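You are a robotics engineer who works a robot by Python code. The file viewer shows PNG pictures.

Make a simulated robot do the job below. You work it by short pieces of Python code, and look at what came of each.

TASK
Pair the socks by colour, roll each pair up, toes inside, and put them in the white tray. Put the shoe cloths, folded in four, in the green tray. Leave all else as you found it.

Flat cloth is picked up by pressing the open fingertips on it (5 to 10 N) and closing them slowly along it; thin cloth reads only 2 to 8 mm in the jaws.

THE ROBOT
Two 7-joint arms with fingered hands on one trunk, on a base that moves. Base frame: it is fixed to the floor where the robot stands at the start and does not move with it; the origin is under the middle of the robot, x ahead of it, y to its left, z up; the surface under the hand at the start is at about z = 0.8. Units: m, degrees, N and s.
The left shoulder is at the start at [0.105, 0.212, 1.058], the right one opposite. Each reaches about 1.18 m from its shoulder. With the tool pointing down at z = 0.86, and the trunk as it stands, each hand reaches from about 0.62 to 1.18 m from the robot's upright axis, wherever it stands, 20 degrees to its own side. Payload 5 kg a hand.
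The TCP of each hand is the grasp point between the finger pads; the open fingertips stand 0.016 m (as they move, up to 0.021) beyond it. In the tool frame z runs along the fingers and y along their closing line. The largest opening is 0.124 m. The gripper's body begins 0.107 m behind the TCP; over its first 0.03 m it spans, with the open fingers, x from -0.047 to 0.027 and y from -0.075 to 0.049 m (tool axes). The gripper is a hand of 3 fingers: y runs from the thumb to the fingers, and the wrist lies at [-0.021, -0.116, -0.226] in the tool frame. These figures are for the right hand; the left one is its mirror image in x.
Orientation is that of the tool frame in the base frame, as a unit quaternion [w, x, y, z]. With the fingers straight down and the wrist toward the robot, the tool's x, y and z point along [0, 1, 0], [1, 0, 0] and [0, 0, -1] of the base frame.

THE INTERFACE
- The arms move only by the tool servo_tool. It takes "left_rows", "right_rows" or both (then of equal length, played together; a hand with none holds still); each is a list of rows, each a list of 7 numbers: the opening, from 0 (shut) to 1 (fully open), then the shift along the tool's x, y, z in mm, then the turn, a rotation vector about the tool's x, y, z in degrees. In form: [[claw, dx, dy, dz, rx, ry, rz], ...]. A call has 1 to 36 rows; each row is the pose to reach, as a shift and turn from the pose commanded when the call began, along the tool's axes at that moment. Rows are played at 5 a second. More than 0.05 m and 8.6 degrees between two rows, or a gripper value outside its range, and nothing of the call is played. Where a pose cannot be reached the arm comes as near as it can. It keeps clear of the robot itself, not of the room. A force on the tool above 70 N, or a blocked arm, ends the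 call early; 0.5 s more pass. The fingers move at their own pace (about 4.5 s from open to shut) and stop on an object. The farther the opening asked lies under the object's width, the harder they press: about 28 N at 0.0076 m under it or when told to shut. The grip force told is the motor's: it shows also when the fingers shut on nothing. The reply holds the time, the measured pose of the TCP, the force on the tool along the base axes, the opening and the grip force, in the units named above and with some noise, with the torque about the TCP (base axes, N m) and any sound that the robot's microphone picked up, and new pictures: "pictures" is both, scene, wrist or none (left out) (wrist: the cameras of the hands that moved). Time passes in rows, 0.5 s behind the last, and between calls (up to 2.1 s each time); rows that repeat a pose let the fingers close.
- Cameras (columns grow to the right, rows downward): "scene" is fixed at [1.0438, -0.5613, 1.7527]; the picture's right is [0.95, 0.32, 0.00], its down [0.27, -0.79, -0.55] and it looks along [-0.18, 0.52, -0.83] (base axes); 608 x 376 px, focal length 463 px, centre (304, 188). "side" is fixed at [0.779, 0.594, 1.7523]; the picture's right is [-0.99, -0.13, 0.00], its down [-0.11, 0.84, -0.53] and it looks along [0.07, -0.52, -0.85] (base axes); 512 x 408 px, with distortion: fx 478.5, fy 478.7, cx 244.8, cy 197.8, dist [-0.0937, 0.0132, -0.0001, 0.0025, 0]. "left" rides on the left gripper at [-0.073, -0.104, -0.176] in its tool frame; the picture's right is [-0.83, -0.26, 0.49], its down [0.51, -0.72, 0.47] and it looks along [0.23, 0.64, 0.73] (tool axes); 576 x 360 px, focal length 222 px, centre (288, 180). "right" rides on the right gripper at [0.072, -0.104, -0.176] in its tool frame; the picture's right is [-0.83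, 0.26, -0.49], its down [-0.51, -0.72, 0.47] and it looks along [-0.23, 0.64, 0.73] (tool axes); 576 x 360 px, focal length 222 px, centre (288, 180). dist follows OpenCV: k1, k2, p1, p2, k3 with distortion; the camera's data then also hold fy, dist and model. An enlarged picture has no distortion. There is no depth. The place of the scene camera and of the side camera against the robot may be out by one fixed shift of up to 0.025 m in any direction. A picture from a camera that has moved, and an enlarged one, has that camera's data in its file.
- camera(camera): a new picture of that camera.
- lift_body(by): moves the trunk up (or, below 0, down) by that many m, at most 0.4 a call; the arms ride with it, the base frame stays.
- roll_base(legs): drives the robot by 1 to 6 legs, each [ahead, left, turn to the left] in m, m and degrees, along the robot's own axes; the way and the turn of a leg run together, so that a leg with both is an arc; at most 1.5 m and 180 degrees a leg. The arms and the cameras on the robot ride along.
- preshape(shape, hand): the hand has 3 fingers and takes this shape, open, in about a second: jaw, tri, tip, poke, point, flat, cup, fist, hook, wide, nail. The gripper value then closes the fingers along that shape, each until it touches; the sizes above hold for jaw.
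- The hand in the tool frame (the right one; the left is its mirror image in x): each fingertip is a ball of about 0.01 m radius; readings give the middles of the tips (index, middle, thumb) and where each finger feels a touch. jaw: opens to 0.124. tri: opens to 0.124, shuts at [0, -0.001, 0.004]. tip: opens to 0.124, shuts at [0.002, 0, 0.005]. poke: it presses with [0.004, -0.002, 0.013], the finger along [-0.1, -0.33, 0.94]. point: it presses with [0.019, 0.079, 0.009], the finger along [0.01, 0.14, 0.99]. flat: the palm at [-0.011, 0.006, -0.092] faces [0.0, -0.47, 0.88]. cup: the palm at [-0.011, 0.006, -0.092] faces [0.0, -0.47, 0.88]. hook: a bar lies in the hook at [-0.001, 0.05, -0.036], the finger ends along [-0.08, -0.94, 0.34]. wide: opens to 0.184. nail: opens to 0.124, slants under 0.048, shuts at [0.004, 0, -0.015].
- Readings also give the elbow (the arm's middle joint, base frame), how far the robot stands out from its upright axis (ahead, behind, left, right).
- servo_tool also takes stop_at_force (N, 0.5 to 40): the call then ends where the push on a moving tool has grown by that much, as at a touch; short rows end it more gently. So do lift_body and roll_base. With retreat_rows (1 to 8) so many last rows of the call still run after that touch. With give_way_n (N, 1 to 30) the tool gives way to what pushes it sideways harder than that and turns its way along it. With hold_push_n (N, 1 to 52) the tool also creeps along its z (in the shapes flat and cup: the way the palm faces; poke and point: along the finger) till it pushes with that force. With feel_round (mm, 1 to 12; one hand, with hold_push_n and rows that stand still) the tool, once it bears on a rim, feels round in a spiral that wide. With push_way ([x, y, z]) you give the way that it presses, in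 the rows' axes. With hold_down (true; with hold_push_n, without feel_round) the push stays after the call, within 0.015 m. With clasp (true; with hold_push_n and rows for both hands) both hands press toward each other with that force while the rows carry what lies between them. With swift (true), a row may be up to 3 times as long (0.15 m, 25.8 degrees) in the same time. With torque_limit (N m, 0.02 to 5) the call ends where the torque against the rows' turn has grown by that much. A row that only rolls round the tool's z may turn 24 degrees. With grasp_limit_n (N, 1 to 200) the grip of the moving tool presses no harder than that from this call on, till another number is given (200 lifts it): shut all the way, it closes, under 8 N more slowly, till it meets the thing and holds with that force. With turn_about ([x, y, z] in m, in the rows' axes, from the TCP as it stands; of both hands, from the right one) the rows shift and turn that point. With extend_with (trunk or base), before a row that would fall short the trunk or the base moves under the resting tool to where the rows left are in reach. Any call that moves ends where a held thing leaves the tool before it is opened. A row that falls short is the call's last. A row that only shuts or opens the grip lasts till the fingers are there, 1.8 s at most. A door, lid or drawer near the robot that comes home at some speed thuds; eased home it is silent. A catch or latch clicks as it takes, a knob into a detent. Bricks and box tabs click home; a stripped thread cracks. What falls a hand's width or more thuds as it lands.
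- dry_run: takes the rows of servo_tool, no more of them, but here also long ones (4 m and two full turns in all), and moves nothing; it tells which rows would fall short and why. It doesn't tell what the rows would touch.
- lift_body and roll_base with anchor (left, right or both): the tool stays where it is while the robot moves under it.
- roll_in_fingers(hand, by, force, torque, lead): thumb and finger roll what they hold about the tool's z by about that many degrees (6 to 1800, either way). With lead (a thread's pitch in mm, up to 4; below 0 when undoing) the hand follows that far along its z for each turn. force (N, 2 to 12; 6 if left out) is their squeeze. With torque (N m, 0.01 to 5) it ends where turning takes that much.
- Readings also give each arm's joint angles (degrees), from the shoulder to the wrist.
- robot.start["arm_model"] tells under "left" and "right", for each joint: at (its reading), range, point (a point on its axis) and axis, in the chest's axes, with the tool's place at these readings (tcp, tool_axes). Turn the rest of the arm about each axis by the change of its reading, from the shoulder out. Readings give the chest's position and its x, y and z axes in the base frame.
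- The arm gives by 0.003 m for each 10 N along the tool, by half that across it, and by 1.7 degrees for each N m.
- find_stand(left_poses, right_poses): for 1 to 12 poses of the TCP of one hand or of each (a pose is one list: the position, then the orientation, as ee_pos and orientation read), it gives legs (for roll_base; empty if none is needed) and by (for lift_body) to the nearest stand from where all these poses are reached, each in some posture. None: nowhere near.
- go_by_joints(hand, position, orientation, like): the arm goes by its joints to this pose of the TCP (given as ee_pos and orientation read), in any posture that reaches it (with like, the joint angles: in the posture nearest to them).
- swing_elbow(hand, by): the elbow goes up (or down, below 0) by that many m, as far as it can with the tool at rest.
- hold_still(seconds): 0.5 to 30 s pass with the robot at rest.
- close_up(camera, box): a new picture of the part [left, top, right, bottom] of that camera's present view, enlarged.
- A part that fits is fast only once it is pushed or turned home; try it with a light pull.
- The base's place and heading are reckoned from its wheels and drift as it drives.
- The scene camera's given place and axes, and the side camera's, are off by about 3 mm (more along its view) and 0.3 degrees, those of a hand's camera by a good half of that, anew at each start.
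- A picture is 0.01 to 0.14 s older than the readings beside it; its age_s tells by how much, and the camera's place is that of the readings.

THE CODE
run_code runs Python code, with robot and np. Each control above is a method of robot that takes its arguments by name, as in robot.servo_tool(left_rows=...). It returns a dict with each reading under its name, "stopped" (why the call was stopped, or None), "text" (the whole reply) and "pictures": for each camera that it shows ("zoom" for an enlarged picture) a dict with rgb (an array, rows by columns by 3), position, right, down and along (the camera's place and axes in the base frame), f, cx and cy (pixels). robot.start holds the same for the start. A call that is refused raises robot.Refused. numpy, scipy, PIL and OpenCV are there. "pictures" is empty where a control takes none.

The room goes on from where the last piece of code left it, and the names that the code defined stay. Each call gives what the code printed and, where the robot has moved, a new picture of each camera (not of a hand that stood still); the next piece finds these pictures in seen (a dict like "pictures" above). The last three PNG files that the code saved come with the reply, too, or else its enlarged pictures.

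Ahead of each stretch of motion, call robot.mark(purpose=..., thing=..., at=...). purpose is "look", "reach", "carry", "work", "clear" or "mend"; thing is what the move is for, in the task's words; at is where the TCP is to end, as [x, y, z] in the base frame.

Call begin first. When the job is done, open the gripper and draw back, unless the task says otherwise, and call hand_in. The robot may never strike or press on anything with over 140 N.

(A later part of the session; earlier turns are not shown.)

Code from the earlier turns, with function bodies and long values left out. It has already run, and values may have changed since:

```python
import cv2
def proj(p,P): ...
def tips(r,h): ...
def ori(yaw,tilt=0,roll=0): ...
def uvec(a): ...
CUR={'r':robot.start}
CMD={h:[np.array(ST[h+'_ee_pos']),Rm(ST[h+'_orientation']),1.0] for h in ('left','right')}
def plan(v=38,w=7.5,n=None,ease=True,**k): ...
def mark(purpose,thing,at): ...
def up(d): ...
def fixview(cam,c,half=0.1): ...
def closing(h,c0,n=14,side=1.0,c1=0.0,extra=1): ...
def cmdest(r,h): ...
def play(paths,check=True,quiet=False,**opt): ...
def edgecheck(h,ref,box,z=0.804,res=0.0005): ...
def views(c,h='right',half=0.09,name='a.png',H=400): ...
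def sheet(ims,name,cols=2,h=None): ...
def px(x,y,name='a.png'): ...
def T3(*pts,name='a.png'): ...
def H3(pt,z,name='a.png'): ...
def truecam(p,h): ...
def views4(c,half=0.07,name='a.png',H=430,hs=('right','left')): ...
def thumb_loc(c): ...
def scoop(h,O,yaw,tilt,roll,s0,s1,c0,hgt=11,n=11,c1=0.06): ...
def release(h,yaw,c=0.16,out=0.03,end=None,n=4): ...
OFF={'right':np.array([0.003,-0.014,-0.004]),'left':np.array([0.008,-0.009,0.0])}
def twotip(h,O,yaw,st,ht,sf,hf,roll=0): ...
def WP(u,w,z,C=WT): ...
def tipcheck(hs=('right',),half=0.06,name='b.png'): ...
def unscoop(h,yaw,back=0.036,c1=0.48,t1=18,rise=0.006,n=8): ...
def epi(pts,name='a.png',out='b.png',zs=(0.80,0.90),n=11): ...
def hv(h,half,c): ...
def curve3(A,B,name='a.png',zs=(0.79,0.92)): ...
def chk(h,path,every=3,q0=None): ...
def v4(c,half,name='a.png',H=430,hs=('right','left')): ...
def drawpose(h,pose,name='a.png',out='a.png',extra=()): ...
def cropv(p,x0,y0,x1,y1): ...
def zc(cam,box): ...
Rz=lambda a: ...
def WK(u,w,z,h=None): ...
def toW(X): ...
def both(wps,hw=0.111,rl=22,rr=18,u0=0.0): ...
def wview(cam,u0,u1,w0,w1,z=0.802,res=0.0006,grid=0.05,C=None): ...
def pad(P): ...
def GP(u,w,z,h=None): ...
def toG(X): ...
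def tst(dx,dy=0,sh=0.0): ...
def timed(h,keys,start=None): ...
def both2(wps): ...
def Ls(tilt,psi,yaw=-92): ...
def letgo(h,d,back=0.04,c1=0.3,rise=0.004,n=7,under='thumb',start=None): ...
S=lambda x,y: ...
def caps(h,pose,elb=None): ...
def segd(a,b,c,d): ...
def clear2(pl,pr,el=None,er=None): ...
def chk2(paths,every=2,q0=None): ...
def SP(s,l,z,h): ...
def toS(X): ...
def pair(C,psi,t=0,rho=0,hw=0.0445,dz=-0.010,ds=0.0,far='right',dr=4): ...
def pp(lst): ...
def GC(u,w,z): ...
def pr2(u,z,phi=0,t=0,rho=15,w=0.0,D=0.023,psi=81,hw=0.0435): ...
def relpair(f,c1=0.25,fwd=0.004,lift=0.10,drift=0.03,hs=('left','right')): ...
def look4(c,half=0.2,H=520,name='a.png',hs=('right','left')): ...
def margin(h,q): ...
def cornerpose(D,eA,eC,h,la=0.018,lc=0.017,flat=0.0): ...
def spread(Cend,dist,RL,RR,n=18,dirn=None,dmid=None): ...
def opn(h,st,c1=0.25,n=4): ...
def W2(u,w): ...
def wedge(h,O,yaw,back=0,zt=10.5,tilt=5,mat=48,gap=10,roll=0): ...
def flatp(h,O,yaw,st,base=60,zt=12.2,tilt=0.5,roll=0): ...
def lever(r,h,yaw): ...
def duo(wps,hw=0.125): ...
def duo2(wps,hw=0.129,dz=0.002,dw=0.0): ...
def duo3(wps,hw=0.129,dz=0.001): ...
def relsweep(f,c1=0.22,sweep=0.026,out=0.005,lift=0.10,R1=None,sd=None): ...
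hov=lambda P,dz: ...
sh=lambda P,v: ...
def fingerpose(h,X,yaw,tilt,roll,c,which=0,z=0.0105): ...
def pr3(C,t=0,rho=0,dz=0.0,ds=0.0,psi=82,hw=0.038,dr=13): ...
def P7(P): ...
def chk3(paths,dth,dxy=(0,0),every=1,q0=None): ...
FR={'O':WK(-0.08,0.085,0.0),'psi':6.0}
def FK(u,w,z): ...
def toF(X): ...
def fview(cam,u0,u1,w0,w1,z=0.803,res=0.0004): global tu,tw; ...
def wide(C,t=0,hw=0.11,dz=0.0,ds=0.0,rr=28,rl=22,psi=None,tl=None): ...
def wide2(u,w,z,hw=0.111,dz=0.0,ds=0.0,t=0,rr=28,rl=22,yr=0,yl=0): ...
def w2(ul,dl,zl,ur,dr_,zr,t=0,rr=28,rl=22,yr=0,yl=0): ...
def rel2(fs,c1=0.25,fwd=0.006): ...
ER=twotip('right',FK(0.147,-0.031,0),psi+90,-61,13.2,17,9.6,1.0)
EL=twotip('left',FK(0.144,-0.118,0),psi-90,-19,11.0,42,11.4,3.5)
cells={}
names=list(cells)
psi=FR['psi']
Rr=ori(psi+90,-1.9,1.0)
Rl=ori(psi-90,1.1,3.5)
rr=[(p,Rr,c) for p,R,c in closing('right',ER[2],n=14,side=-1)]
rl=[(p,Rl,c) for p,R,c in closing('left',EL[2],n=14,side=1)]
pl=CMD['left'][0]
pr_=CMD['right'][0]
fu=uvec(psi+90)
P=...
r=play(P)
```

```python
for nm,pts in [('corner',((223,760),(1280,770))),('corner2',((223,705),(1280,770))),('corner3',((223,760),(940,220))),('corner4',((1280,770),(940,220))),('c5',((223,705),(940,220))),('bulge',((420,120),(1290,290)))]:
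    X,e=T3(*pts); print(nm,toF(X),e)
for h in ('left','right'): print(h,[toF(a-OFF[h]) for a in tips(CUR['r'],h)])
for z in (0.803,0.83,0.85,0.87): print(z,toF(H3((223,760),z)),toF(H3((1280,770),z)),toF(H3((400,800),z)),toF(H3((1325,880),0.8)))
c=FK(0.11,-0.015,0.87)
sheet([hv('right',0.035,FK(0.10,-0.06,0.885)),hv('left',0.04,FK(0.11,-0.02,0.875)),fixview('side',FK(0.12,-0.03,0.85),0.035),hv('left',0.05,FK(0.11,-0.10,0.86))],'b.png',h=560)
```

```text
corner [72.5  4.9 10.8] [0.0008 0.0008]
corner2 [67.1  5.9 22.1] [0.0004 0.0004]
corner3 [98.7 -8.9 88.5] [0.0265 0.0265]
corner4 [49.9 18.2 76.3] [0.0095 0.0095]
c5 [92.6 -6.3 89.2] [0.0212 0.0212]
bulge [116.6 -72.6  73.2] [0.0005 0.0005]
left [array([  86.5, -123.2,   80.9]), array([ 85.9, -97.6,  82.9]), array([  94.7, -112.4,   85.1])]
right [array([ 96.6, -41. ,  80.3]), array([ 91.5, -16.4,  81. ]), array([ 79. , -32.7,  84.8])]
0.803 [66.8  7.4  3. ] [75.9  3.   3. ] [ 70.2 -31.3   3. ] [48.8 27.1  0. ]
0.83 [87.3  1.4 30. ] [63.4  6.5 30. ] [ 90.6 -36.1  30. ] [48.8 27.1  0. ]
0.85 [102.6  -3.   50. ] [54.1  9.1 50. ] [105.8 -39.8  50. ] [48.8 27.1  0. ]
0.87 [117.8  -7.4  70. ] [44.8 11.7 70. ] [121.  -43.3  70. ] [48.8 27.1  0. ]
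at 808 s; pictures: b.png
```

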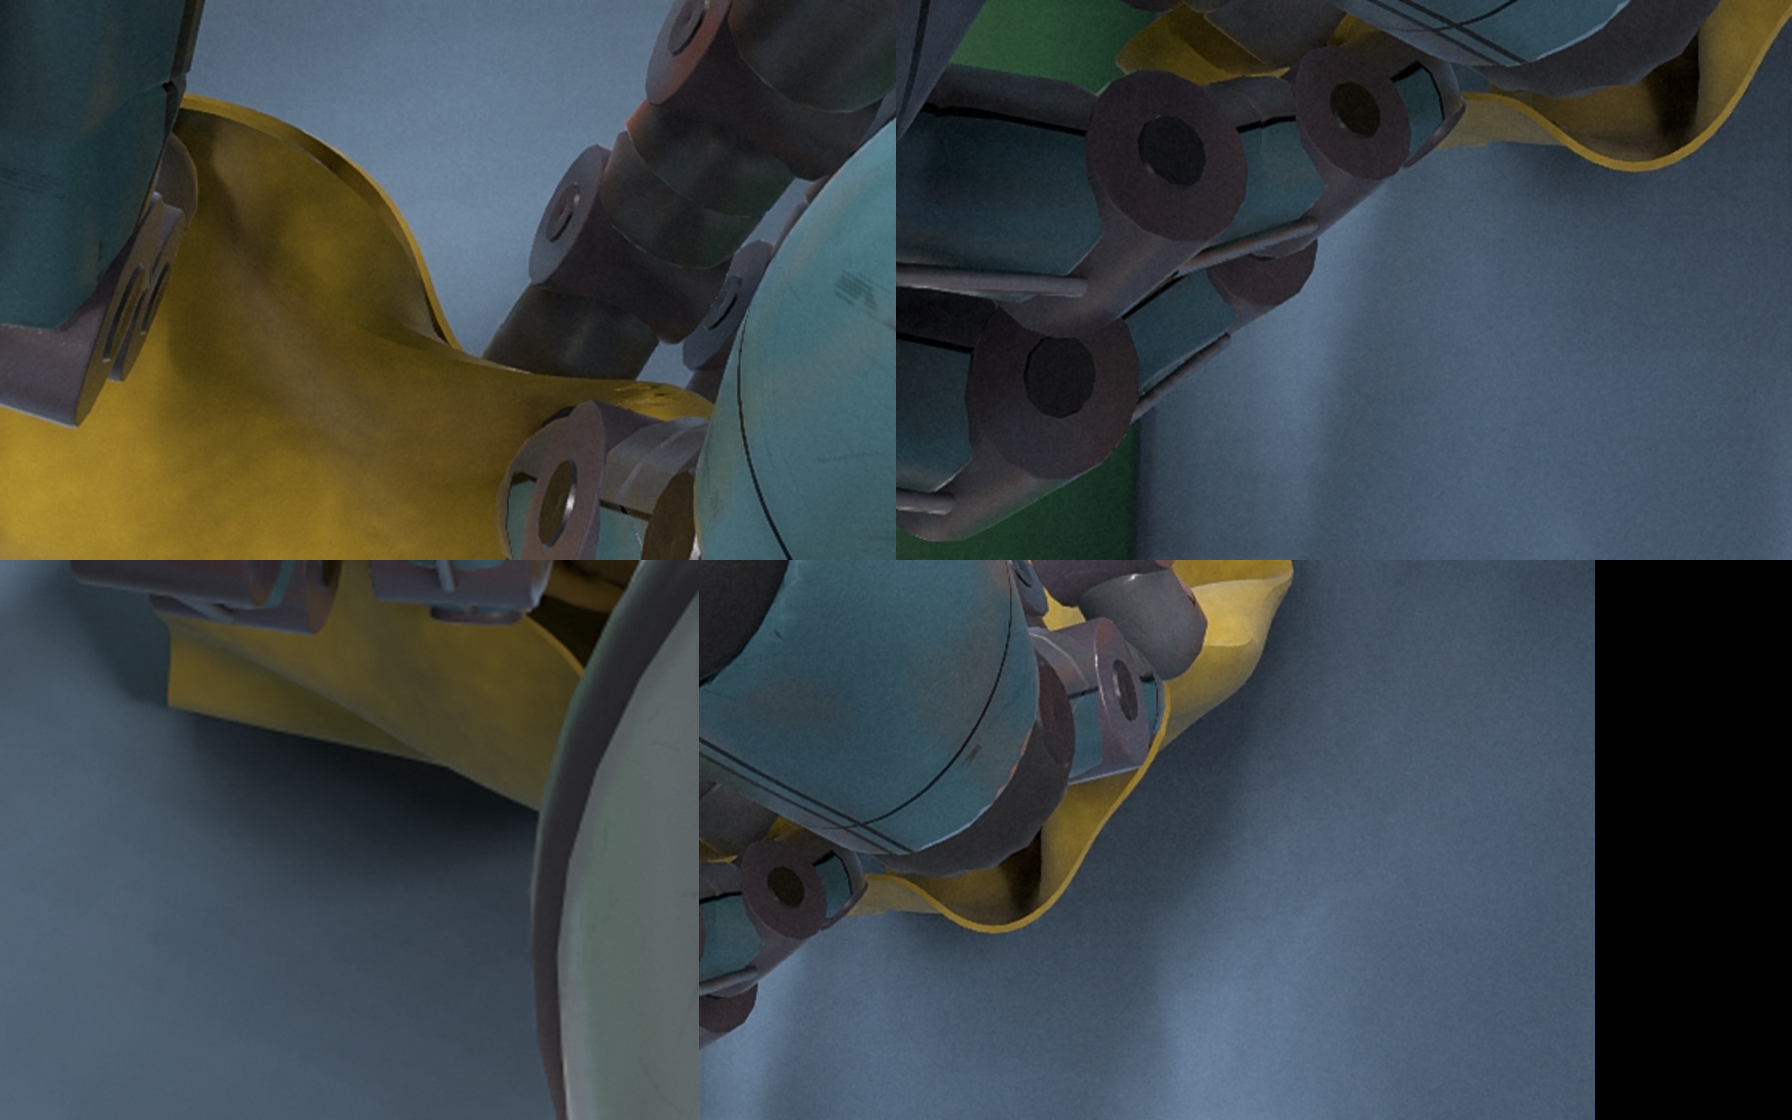

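```python
Lc=np.array([(860,875),(900,877),(935,895),(965,920),(1000,930),(1040,912),(1070,875),(1100,830),(1130,790),(1155,755),(1168,720),(1165,685)],float)
Ld=np.vstack([np.linspace(a,b,12) for a,b in zip(Lc[:-1],Lc[1:])])
for pt in [(445,335),(425,270),(385,200),(340,155),(290,125),(240,107),(190,100)]:
    res=[(T3(pt,tuple(q),name='b.png')) for q in Ld]; i=int(np.argmin([e.max() for X,e in res])); print(pt,Ld[i].round(),toF(res[i][0]),res[i][1])
for pt in [(1168,720),(1165,685),(1290,570),(1255,680),(1235,640),(1210,650)]:
    print(pt,[toF(H3(pt,z,name='b.png')) for z in (0.81,0.835,0.86,0.875)])
```

```text
(445, 335) [910. 882.] [ 99.9 -55.8  73.6] [0. 0.]
(425, 270) [925. 890.] [104.9 -62.2  77.3] [0. 0.]
(385, 200) [981. 925.] [114.4 -70.2  73.8] [0. 0.]
(340, 155) [1018.  922.] [117.4 -78.4  73.9] [0.0001 0.0001]
(290, 125) [1048.  902.] [117.4 -86.1  74.8] [0.0002 0.0002]
(240, 107) [1073.  871.] [115.3 -93.1  76. ] [0.0001 0.0001]
(190, 100) [1095.  838.] [112.3 -99.1  76.3] [0.0001 0.0001]
(1168, 720) [array([ 64.1, -87. ,  10. ]), array([ 77.8, -99.2,  35. ]), array([  91.5, -111.3,   60. ]), array([  99.8, -118.7,   75. ])]
(1165, 685) [array([ 55.8, -89.2,  10. ]), array([  70.3, -101.2,   35. ]), array([  84.9, -113.1,   60. ]), array([  93.6, -120.3,   75. ])]
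(1290, 570) [array([  47.4, -129.4,   10. ]), array([  62.8, -137.2,   35. ]), array([  78.2, -145. ,   60. ]), array([  87.5, -149.7,   75. ])]
(1255, 680) [array([  66.9, -111.2,   10. ]), array([  80.3, -120.8,   35. ]), array([  93.8, -130.5,   60. ]), array([ 101.8, -136.3,   75. ])]
(1235, 640) [array([  55.5, -110.2,   10. ]), array([  70., -120.,   35.]), array([  84.6, -129.7,   60. ]), array([  93.4, -135.6,   75. ])]
(1210, 650) [array([  54.2, -103.3,   10. ]), array([  68.9, -113.8,   35. ]), array([  83.6, -124.4,   60. ]), array([  92.5, -130.6,   75. ])]
at 808 s; pictures: none, as the robot has not moved
```

```python
pl=CMD['left'][0].copy(); Rl=CMD['left'][1]
A=(FK(0.104,-0.117,0.897)+OFF['left'],ori(psi-90,14,5),0.33)
P={'left':timed('left',[(2,pl+up(0.011)-fu*0.001,ori(psi-90,3,6),0.05),(7,)+A])}
chk2(P,every=2)
mark('mend','yellow shoe cloth',A[0])
r=play(P); print([toF(a-OFF['left']) for a in tips(r,'left')])
sheet([hv('right',0.06,FK(0.09,-0.09,0.87)),hv('left',0.06,FK(0.10,-0.10,0.865))],'a.png',h=560)
```

```text
0 (np.float64(0.024), 6, 6) {'left': (0, 0, 114), 'right': (0, 0, 94)}
2 (np.float64(0.025), 6, 6) {'left': (0, 0, 114), 'right': (0, 0, 94)}
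4 (np.float64(0.029), 6, 6) {'left': (0, 0, 114), 'right': (0, 0, 94)}
6 (np.float64(0.031), 6, 3) {'left': (0, 0, 114), 'right': (0, 0, 94)}
{'left': array([115.,  54., -98., 114., 117., -38., -52.]), 'right': array([111.,  36., -89.,  95., 106., -57., -35.])}
t 811.0 stopped: None
  left [0.8379, -0.0885, 0.9002] w 0.0384 gf 0.1 F [-0.2, -0.1, -0.1] q [115.7, 53.9, -97.9, 114.2, 116.5, -37.7, -51.2] elb [0.6089, 0.443, 1.17]
   left joints allow a turn about the tool's z of: [160.0, -20.0]
[array([  72.9, -126. ,   98.9]), array([  73.4, -102.2,  100.5]), array([ 132.6, -116.6,   86.9])]
at 811 s; pictures: scene, left, side, a.png
```

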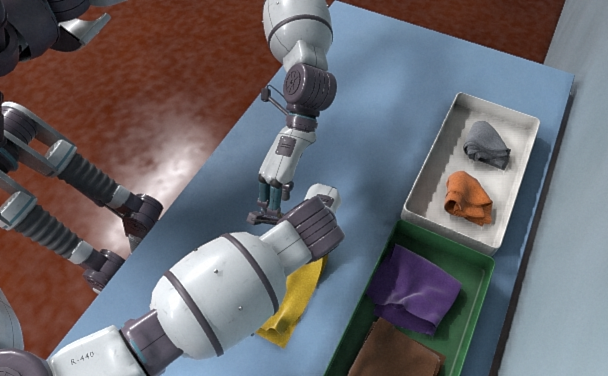

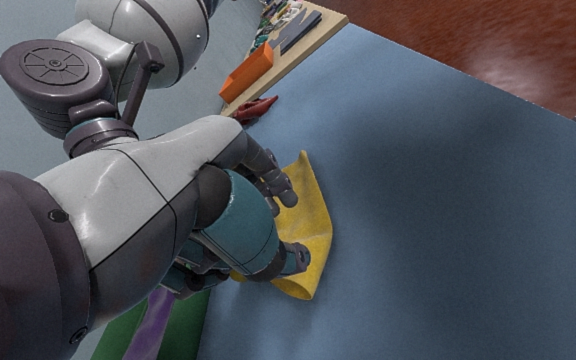

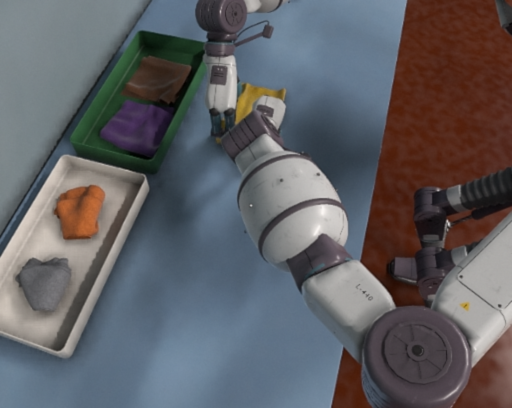

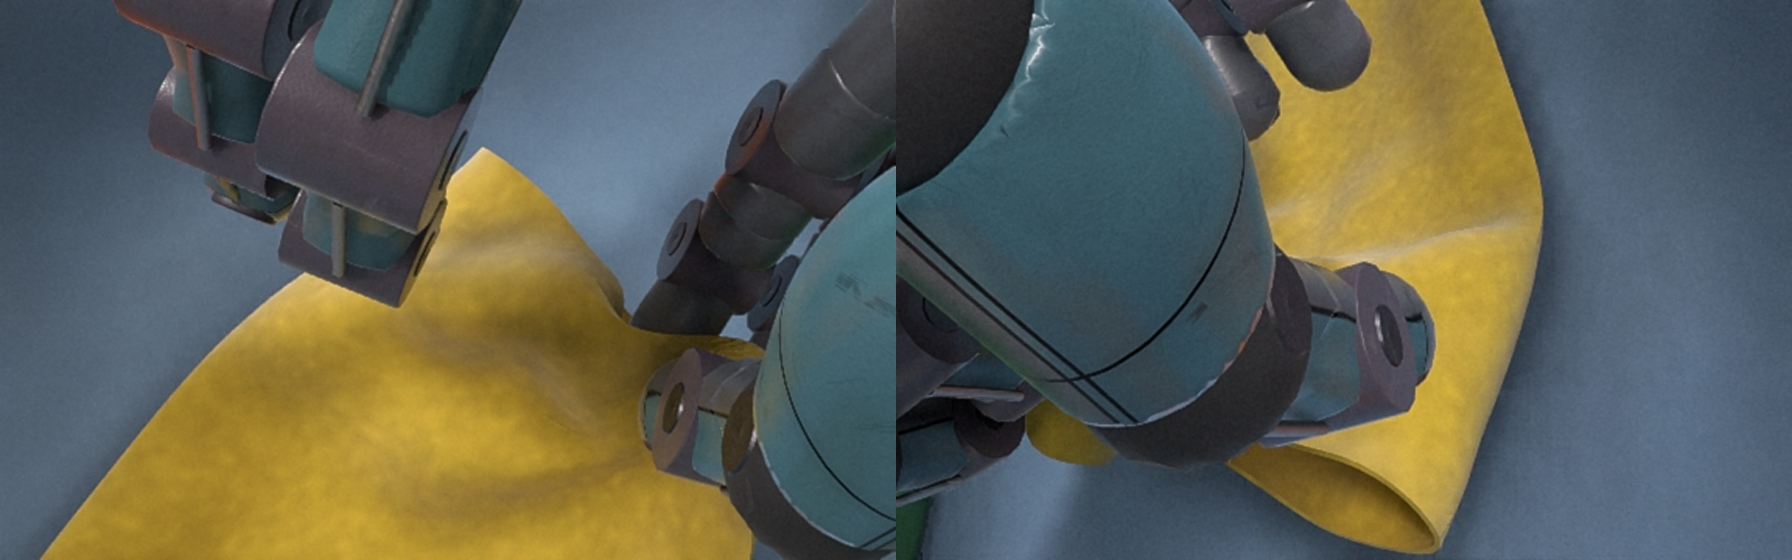

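```python
for nm,pts in [('tip',((484,148),(1443,548))),('kink',((265,305),(1542,205))),('mouth2',((600,270),(1228,462))),('m3',((545,195),(1330,452)))]:
    X,e=T3(*pts); print(nm,toF(X),e)
sheet([hv('right',0.1,FK(0.08,-0.09,0.84)),hv('left',0.1,FK(0.09,-0.09,0.84))],'b.png',h=560)
```

```text
tip [148.  -97.9  40.8] [0.0003 0.0003]
kink [  82.8 -129.9   29.9] [0.0062 0.0062]
mouth2 [119.7 -58.3  56. ] [0.0001 0.0001]
m3 [129.7 -81.7  56.7] [0.0033 0.0033]
at 811 s; pictures: b.png
```

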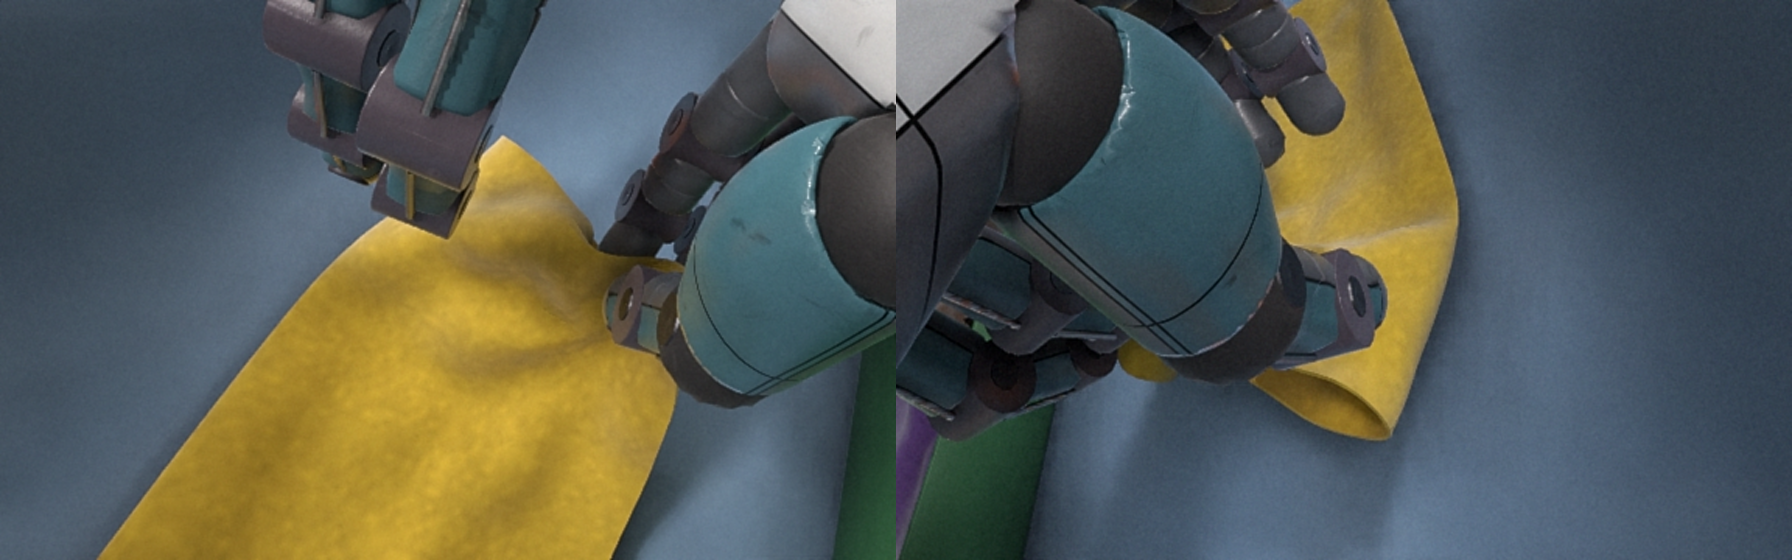

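```python
def thumbpose(h,X,yaw,tilt,roll,c):
    R=ori(yaw,tilt,roll); return (np.array(X)+OFF[h]-R@thumb_loc(c),R,c)
def alltips(h,P):
    sx=1 if h=='right' else -1; g=0.0105+0.062*P[2]
    return [toF(P[0]-OFF[h]+P[1]@np.array(l)).round() for l in [(0.008*sx,g,0.005),(-0.016*sx,g,0.005),(0,-g,0.004)]]
for yaw,t,ro in [(-112,45,14),(-112,45,-14),(-105,40,10)]:
    A0=thumbpose('left',FK(0.166,-0.078,0.835),yaw,t,ro,0.4); A1=thumbpose('left',FK(0.122,-0.094,0.816),yaw,t,ro,0.4); A2=thumbpose('left',FK(0.120,-0.096,0.842),yaw,t-5,ro,0.0)
    print(yaw,t,ro,alltips('left',A1),'wrist',toF(A1[0]+A1[1]@np.array([0.021,-0.116,-0.226])),'cam',toF(A1[0]+A1[1]@np.array([-0.073,-0.104,-0.176])))
    chk2({'left':[A0,A1,A2]},every=1)
```

```text
-112 45 14 [array([  75., -118.,   64.]), array([ 72., -95.,  68.]), array([122., -94.,  16.])] wrist [352.8 -60.5 123.3] cam [ 323.  -154.5   81.4]
0 (np.float64(0.012), 5, 3) {'left': (0, 0, 92), 'right': (0, 0, 94)}
1 (np.float64(0.02), 5, 3) {'left': (0, 0, 94), 'right': (0, 0, 94)}
2 (np.float64(0.018), 5, 3) {'left': (0, 0, 96), 'right': (0, 0, 94)}
{'left': array([  89.,   52.,  -77.,   96.,  152.,  -55., -104.]), 'right': array([112.,  36., -89.,  95., 106., -57., -35.])}
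-112 45 -14 [array([  78., -118.,   67.]), array([ 67., -97.,  62.]), array([122., -94.,  16.])] wrist [309.6  42.3 116.1] cam [318.1 -64.  106.4]
0 (np.float64(-0.015), 5, 3) {'left': (0, 0, 73), 'right': (0, 0, 94)}
1 (np.float64(-0.024), 5, 3) {'left': (0, 0, 76), 'right': (0, 0, 94)}
2 (np.float64(-0.022), 5, 3) {'left': (0, 0, 77), 'right': (0, 0, 94)}
{'left': array([ 98.,  39., -85.,  78., 154., -81., -90.]), 'right': array([112.,  36., -89.,  95., 106., -57., -35.])}
-105 40 10 [array([  69., -113.,   60.]), array([ 67., -90.,  63.]), array([122., -94.,  16.])] wrist [343.9 -73.5 143.4] cam [ 311.3 -166.3  100.9]
0 (np.float64(0.003), 5, 3) {'left': (0, 0, 95), 'right': (0, 0, 94)}
1 (np.float64(0.016), 5, 3) {'left': (0, 0, 98), 'right': (0, 0, 94)}
2 (np.float64(0.015), 5, 3) {'left': (0, 0, 100), 'right': (0, 0, 94)}
{'left': array([ 92.,  53., -80., 100., 147., -48., -96.]), 'right': array([112.,  36., -89.,  95., 106., -57., -35.])}
at 811 s; pictures: none, as the robot has not moved
```

```python
A1=thumbpose('left',FK(0.123,-0.095,0.8155),-112,45,14,0.4)
W=[thumbpose('left',FK(0.160,-0.104,0.866),-101,26,10,0.37),thumbpose('left',FK(0.172,-0.087,0.834),-109,39,14,0.4),thumbpose('left',FK(0.155,-0.083,0.817),-112,45,14,0.4),A1]
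P=plan(v=20,w=6,left=W); print(len(P['left'])); chk2(P,every=1)
for p in P['left']: print(alltips('left',p))
```

```text
10
0 (np.float64(0.032), 6, 3) {'left': (0, 0, 113), 'right': (0, 0, 94)}
1 (np.float64(0.034), 6, 3) {'left': (0, 0, 112), 'right': (0, 0, 94)}
2 (np.float64(0.032), 5, 3) {'left': (0, 0, 110), 'right': (0, 0, 94)}
3 (np.float64(0.028), 5, 3) {'left': (0, 0, 106), 'right': (0, 0, 94)}
4 (np.float64(0.022), 5, 3) {'left': (0, 0, 102), 'right': (0, 0, 94)}
5 (np.float64(0.02), 5, 3) {'left': (0, 0, 97), 'right': (0, 0, 94)}
6 (np.float64(0.015), 5, 3) {'left': (0, 0, 92), 'right': (0, 0, 94)}
7 (np.float64(0.015), 5, 3) {'left': (0, 0, 92), 'right': (0, 0, 94)}
8 (np.float64(0.019), 5, 3) {'left': (0, 0, 94), 'right': (0, 0, 94)}
9 (np.float64(0.021), 5, 3) {'left': (0, 0, 94), 'right': (0, 0, 94)}
{'left': array([  86.,   50.,  -76.,   95.,  156.,  -56., -108.]), 'right': array([112.,  36., -89.,  95., 106., -57., -35.])}
[array([  75., -125.,   99.]), array([  75., -101.,  101.]), array([ 135., -116.,   85.])]
[array([  83., -124.,   98.]), array([  83., -100.,  101.]), array([ 144., -113.,   80.])]
[array([  95., -122.,   96.]), array([ 94., -98.,  99.]), array([ 155., -108.,   72.])]
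[array([ 104., -119.,   91.]), array([103., -95.,  95.]), array([ 163., -101.,   62.])]
[array([ 114., -114.,   84.]), array([112., -90.,  89.]), array([170., -94.,  48.])]
[array([ 120., -110.,   76.]), array([117., -86.,  80.]), array([172., -87.,  34.])]
[array([ 109., -107.,   65.]), array([106., -84.,  69.]), array([156., -83.,  17.])]
[array([  93., -110.,   64.]), array([ 90., -87.,  68.]), array([140., -86.,  16.])]
[array([  81., -116.,   63.]), array([ 77., -93.,  68.]), array([128., -92.,  16.])]
[array([  76., -119.,   63.]), array([ 73., -96.,  68.]), array([123., -95.,  16.])]
at 811 s; pictures: none, as the robot has not moved
```

```python
mark('mend','yellow shoe cloth',A1[0])
r=play(P,stop_at_force=6) if False else play(P)
print([toF(a-OFF['left']) for a in tips(r,'left')])
sheet([hv('right',0.08,FK(0.11,-0.09,0.84)),hv('left',0.07,FK(0.11,-0.09,0.84)),fixview('side',FK(0.11,-0.08,0.84),0.08),fixview('scene',FK(0.11,-0.08,0.84),0.08)],'a.png',h=540)
```

```text
t 813.4 stopped: None
  left [0.852, -0.09, 0.8463] w 0.0484 gf 0.0 F [-0.4, -1.1, -0.5] q [76.1, 47.8, -61.5, 94.9, 145.5, -59.3, -100.0] elb [0.5589, 0.411, 0.9711]
   left joints allow a turn about the tool's z of: [110.0, -100.0]
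[array([  77.8, -120.7,   62.3]), array([ 73.2, -96.7,  67.2]), array([123.5, -95.1,  14.5])]
at 814 s; pictures: scene, left, side, a.png
```

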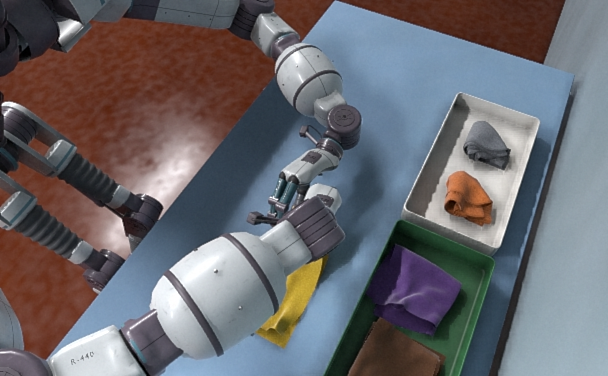

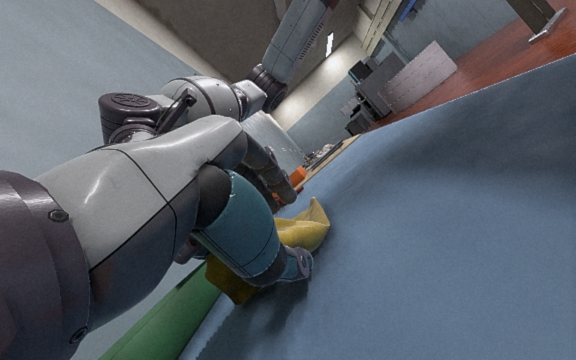

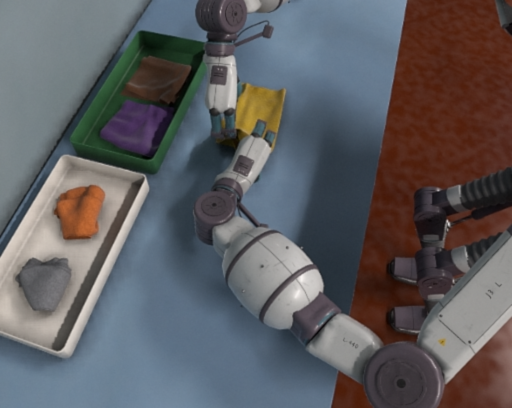

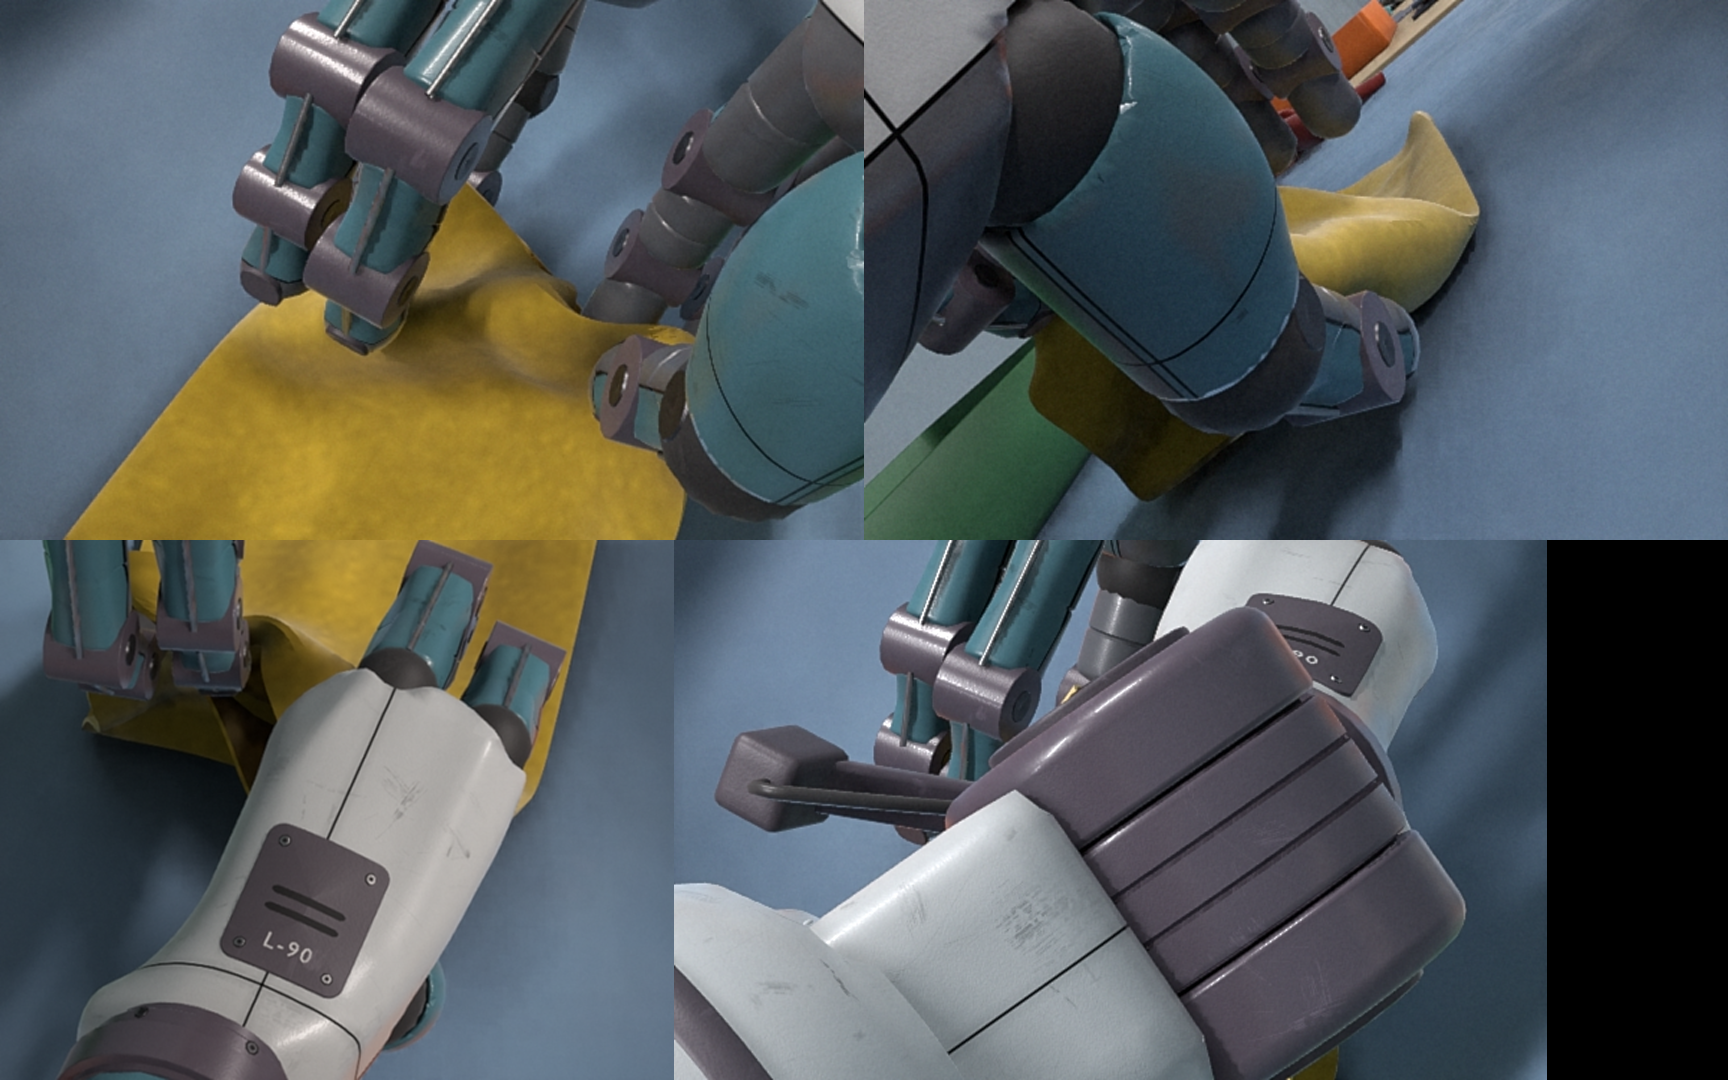

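```python
V=[hv('right',0.04,FK(0.125,-0.09,0.835)),hv('left',0.045,FK(0.12,-0.09,0.835))]
tp=tips(CUR['r'],'left')-OFF['left']
for p in V:
    im=p['rgb'].copy()
    for t in tp:
        u,v,z=proj(p,t); cv2.circle(im,(int(u),int(v)),int(0.01*p['f']/z),(255,0,0),1)
    p['rgb']=im
sheet(V,'b.png',h=600)
print(toF(H3((467,180),0.835)),toF(H3((467,180),0.845)),toF(H3((530,250),0.85)),toF(H3((575,300),0.856)))
```

```text
[149.1 -93.7  35. ] [141.7 -93.7  45. ] [125.7 -67.   50. ] [113.3 -49.6  56. ]
at 814 s; pictures: b.png
```

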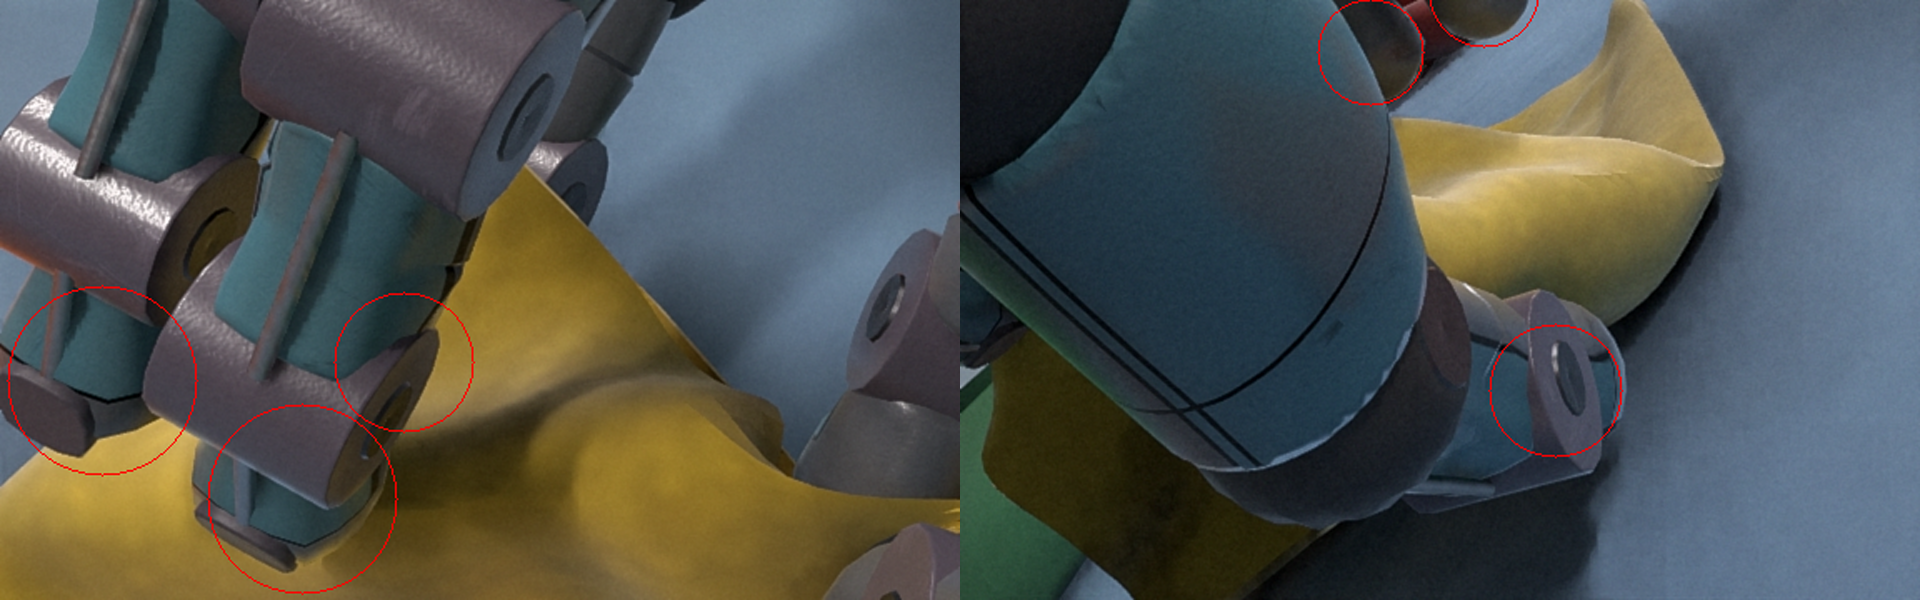

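```python
rows=[]
n=10
for k in np.arange(1,n+1)/n:
    X=FK(0.123-0.005*k,-0.095-0.001*k,0.8155+0.022*min(1,k*1.25))
    rows.append(thumbpose('left',X,-112+2*k,45-4*k,14,float(0.4*(1-k))))
rows+= [rows[-1]]*2
chk2({'left':rows},every=3)
mark('mend','yellow shoe cloth',rows[-1][0])
r=play({'left':rows}); print([toF(a-OFF['left']) for a in tips(r,'left')],r['right_width'])
sheet([hv('right',0.08,FK(0.11,-0.08,0.85)),hv('left',0.07,FK(0.11,-0.09,0.85)),fixview('side',FK(0.11,-0.07,0.85),0.08)],'a.png',h=540)
```

```text
0 (np.float64(0.021), 5, 3) {'left': (0, 0, 95), 'right': (0, 0, 94)}
3 (np.float64(0.02), 5, 3) {'left': (0, 0, 95), 'right': (0, 0, 94)}
6 (np.float64(0.019), 5, 3) {'left': (0, 0, 96), 'right': (0, 0, 94)}
9 (np.float64(0.019), 5, 3) {'left': (0, 0, 97), 'right': (0, 0, 94)}
11 (np.float64(0.019), 5, 3) {'left': (0, 0, 97), 'right': (0, 0, 94)}
{'left': array([ 78.,  50., -62.,  97., 143., -57., -98.]), 'right': array([112.,  36., -89.,  95., 106., -57., -35.])}
t 816.0 stopped: None
  left [0.8576, -0.0801, 0.8506] w 0.0102 gf 27.4 F [0.2, -1.3, -0.2] q [77.4, 49.5, -61.9, 96.8, 142.5, -57.0, -97.6] elb [0.5571, 0.4209, 0.9829]
   left_mean force: [0.14, -1.4, -0.19] | right_mean force: [-0.34, 0.47, -0.27] | left joints allow a turn about the tool's z of: [120.0, -100.0]
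[array([  99.9, -108.6,   52.3]), array([100.1, -85.8,  56.1]), array([116.5, -98.8,  44.1])] 0.0047
at 816 s; pictures: scene, left, side, a.png
```

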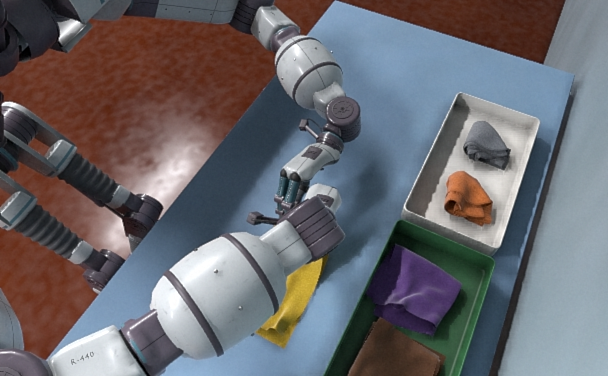

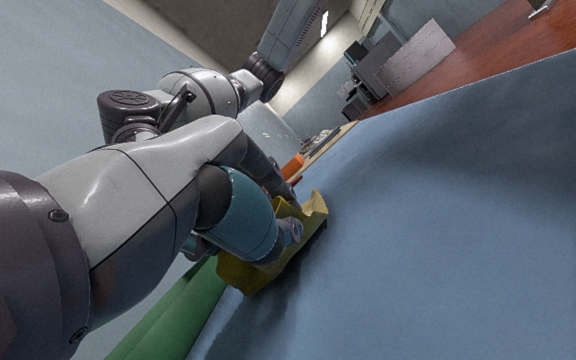

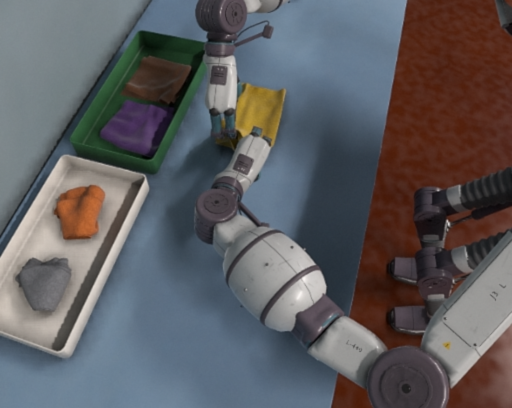

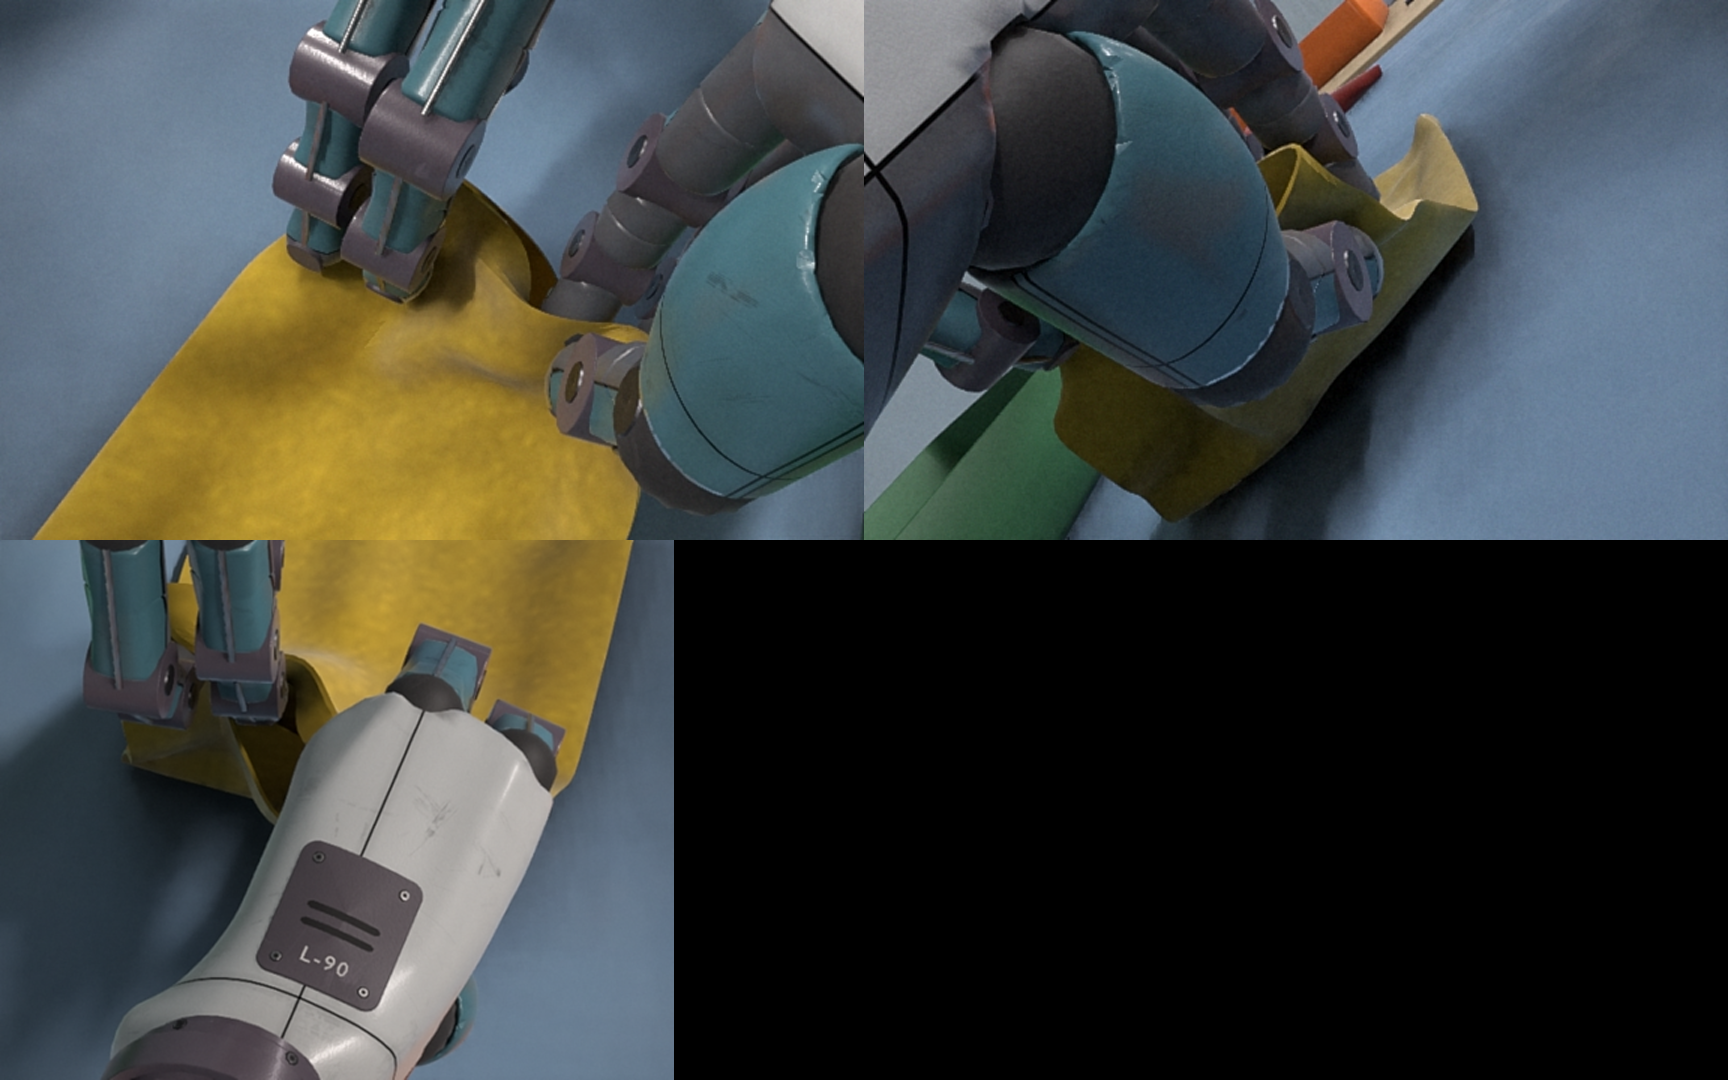

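```python
W=[(FK(0.101,-0.103,0.868)+OFF['left'],ori(-104,26,11),0),(FK(0.086,-0.114,0.892)+OFF['left'],ori(psi-90,3,7),0)]
WR=[(FK(0.080,-0.033,0.897)+OFF['right'],ori(psi+90,0,5),0)]
P=plan(v=16,w=6,left=W,right=WR); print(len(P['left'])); chk2(P,every=2)
ii=[i for i,k in enumerate(names) if "brown" in cells[k] and 'GC(' in cells[k]]
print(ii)
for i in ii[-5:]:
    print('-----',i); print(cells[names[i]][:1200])
```

```text
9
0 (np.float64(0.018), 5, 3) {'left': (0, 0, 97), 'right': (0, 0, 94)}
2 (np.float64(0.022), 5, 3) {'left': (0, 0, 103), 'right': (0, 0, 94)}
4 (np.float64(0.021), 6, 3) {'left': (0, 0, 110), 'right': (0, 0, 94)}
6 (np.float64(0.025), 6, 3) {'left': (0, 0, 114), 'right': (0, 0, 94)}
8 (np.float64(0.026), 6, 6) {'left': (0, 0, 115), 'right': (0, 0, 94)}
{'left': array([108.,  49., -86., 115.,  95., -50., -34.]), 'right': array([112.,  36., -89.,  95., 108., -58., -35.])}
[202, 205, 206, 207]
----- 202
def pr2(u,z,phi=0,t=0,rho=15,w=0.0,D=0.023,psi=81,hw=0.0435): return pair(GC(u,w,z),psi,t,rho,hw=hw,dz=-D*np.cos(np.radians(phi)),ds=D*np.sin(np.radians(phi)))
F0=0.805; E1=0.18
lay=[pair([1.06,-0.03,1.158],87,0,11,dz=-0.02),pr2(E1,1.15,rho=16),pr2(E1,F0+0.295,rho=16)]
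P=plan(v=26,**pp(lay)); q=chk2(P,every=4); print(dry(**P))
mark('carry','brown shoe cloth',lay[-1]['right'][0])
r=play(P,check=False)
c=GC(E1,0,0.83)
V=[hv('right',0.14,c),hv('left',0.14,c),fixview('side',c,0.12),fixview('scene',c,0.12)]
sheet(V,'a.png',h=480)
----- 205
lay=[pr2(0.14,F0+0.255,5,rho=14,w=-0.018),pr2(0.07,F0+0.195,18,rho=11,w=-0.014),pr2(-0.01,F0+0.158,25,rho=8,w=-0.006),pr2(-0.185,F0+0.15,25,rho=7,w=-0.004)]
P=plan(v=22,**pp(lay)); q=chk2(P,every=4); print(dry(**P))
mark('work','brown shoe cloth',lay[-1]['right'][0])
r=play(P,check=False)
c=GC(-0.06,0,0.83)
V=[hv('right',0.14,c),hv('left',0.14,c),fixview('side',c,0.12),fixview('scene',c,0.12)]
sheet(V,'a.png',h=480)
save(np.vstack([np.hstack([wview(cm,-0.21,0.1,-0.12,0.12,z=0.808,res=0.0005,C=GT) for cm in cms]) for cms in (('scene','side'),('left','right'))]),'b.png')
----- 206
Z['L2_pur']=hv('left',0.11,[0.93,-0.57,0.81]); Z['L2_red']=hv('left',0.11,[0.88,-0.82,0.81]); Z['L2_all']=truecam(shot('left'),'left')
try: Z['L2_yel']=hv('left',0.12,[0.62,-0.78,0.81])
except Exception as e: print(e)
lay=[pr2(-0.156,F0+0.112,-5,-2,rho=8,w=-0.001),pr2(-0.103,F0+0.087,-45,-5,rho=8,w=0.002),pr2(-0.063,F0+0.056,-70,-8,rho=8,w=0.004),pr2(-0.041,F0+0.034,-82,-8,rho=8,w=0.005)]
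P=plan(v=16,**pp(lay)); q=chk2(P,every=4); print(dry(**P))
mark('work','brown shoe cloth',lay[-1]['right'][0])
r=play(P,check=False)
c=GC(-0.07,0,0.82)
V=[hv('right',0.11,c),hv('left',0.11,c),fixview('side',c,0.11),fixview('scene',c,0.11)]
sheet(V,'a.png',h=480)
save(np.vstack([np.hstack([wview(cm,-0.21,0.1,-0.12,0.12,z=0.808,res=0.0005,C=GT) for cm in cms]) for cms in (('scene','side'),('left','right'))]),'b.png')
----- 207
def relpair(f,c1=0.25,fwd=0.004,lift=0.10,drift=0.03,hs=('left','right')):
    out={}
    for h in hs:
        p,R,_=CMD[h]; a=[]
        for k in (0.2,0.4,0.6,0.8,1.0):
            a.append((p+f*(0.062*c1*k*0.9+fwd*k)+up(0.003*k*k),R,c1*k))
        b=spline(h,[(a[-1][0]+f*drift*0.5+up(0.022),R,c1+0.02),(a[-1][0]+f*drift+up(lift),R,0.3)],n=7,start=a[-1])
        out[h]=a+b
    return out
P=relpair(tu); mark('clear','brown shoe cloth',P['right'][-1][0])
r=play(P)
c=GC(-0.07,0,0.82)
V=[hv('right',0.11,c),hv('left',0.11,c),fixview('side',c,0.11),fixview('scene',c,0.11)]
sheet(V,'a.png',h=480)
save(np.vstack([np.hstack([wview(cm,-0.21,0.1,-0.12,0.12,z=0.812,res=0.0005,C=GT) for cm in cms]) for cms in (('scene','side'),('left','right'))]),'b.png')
at 816 s; pictures: none, as the robot has not moved
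```

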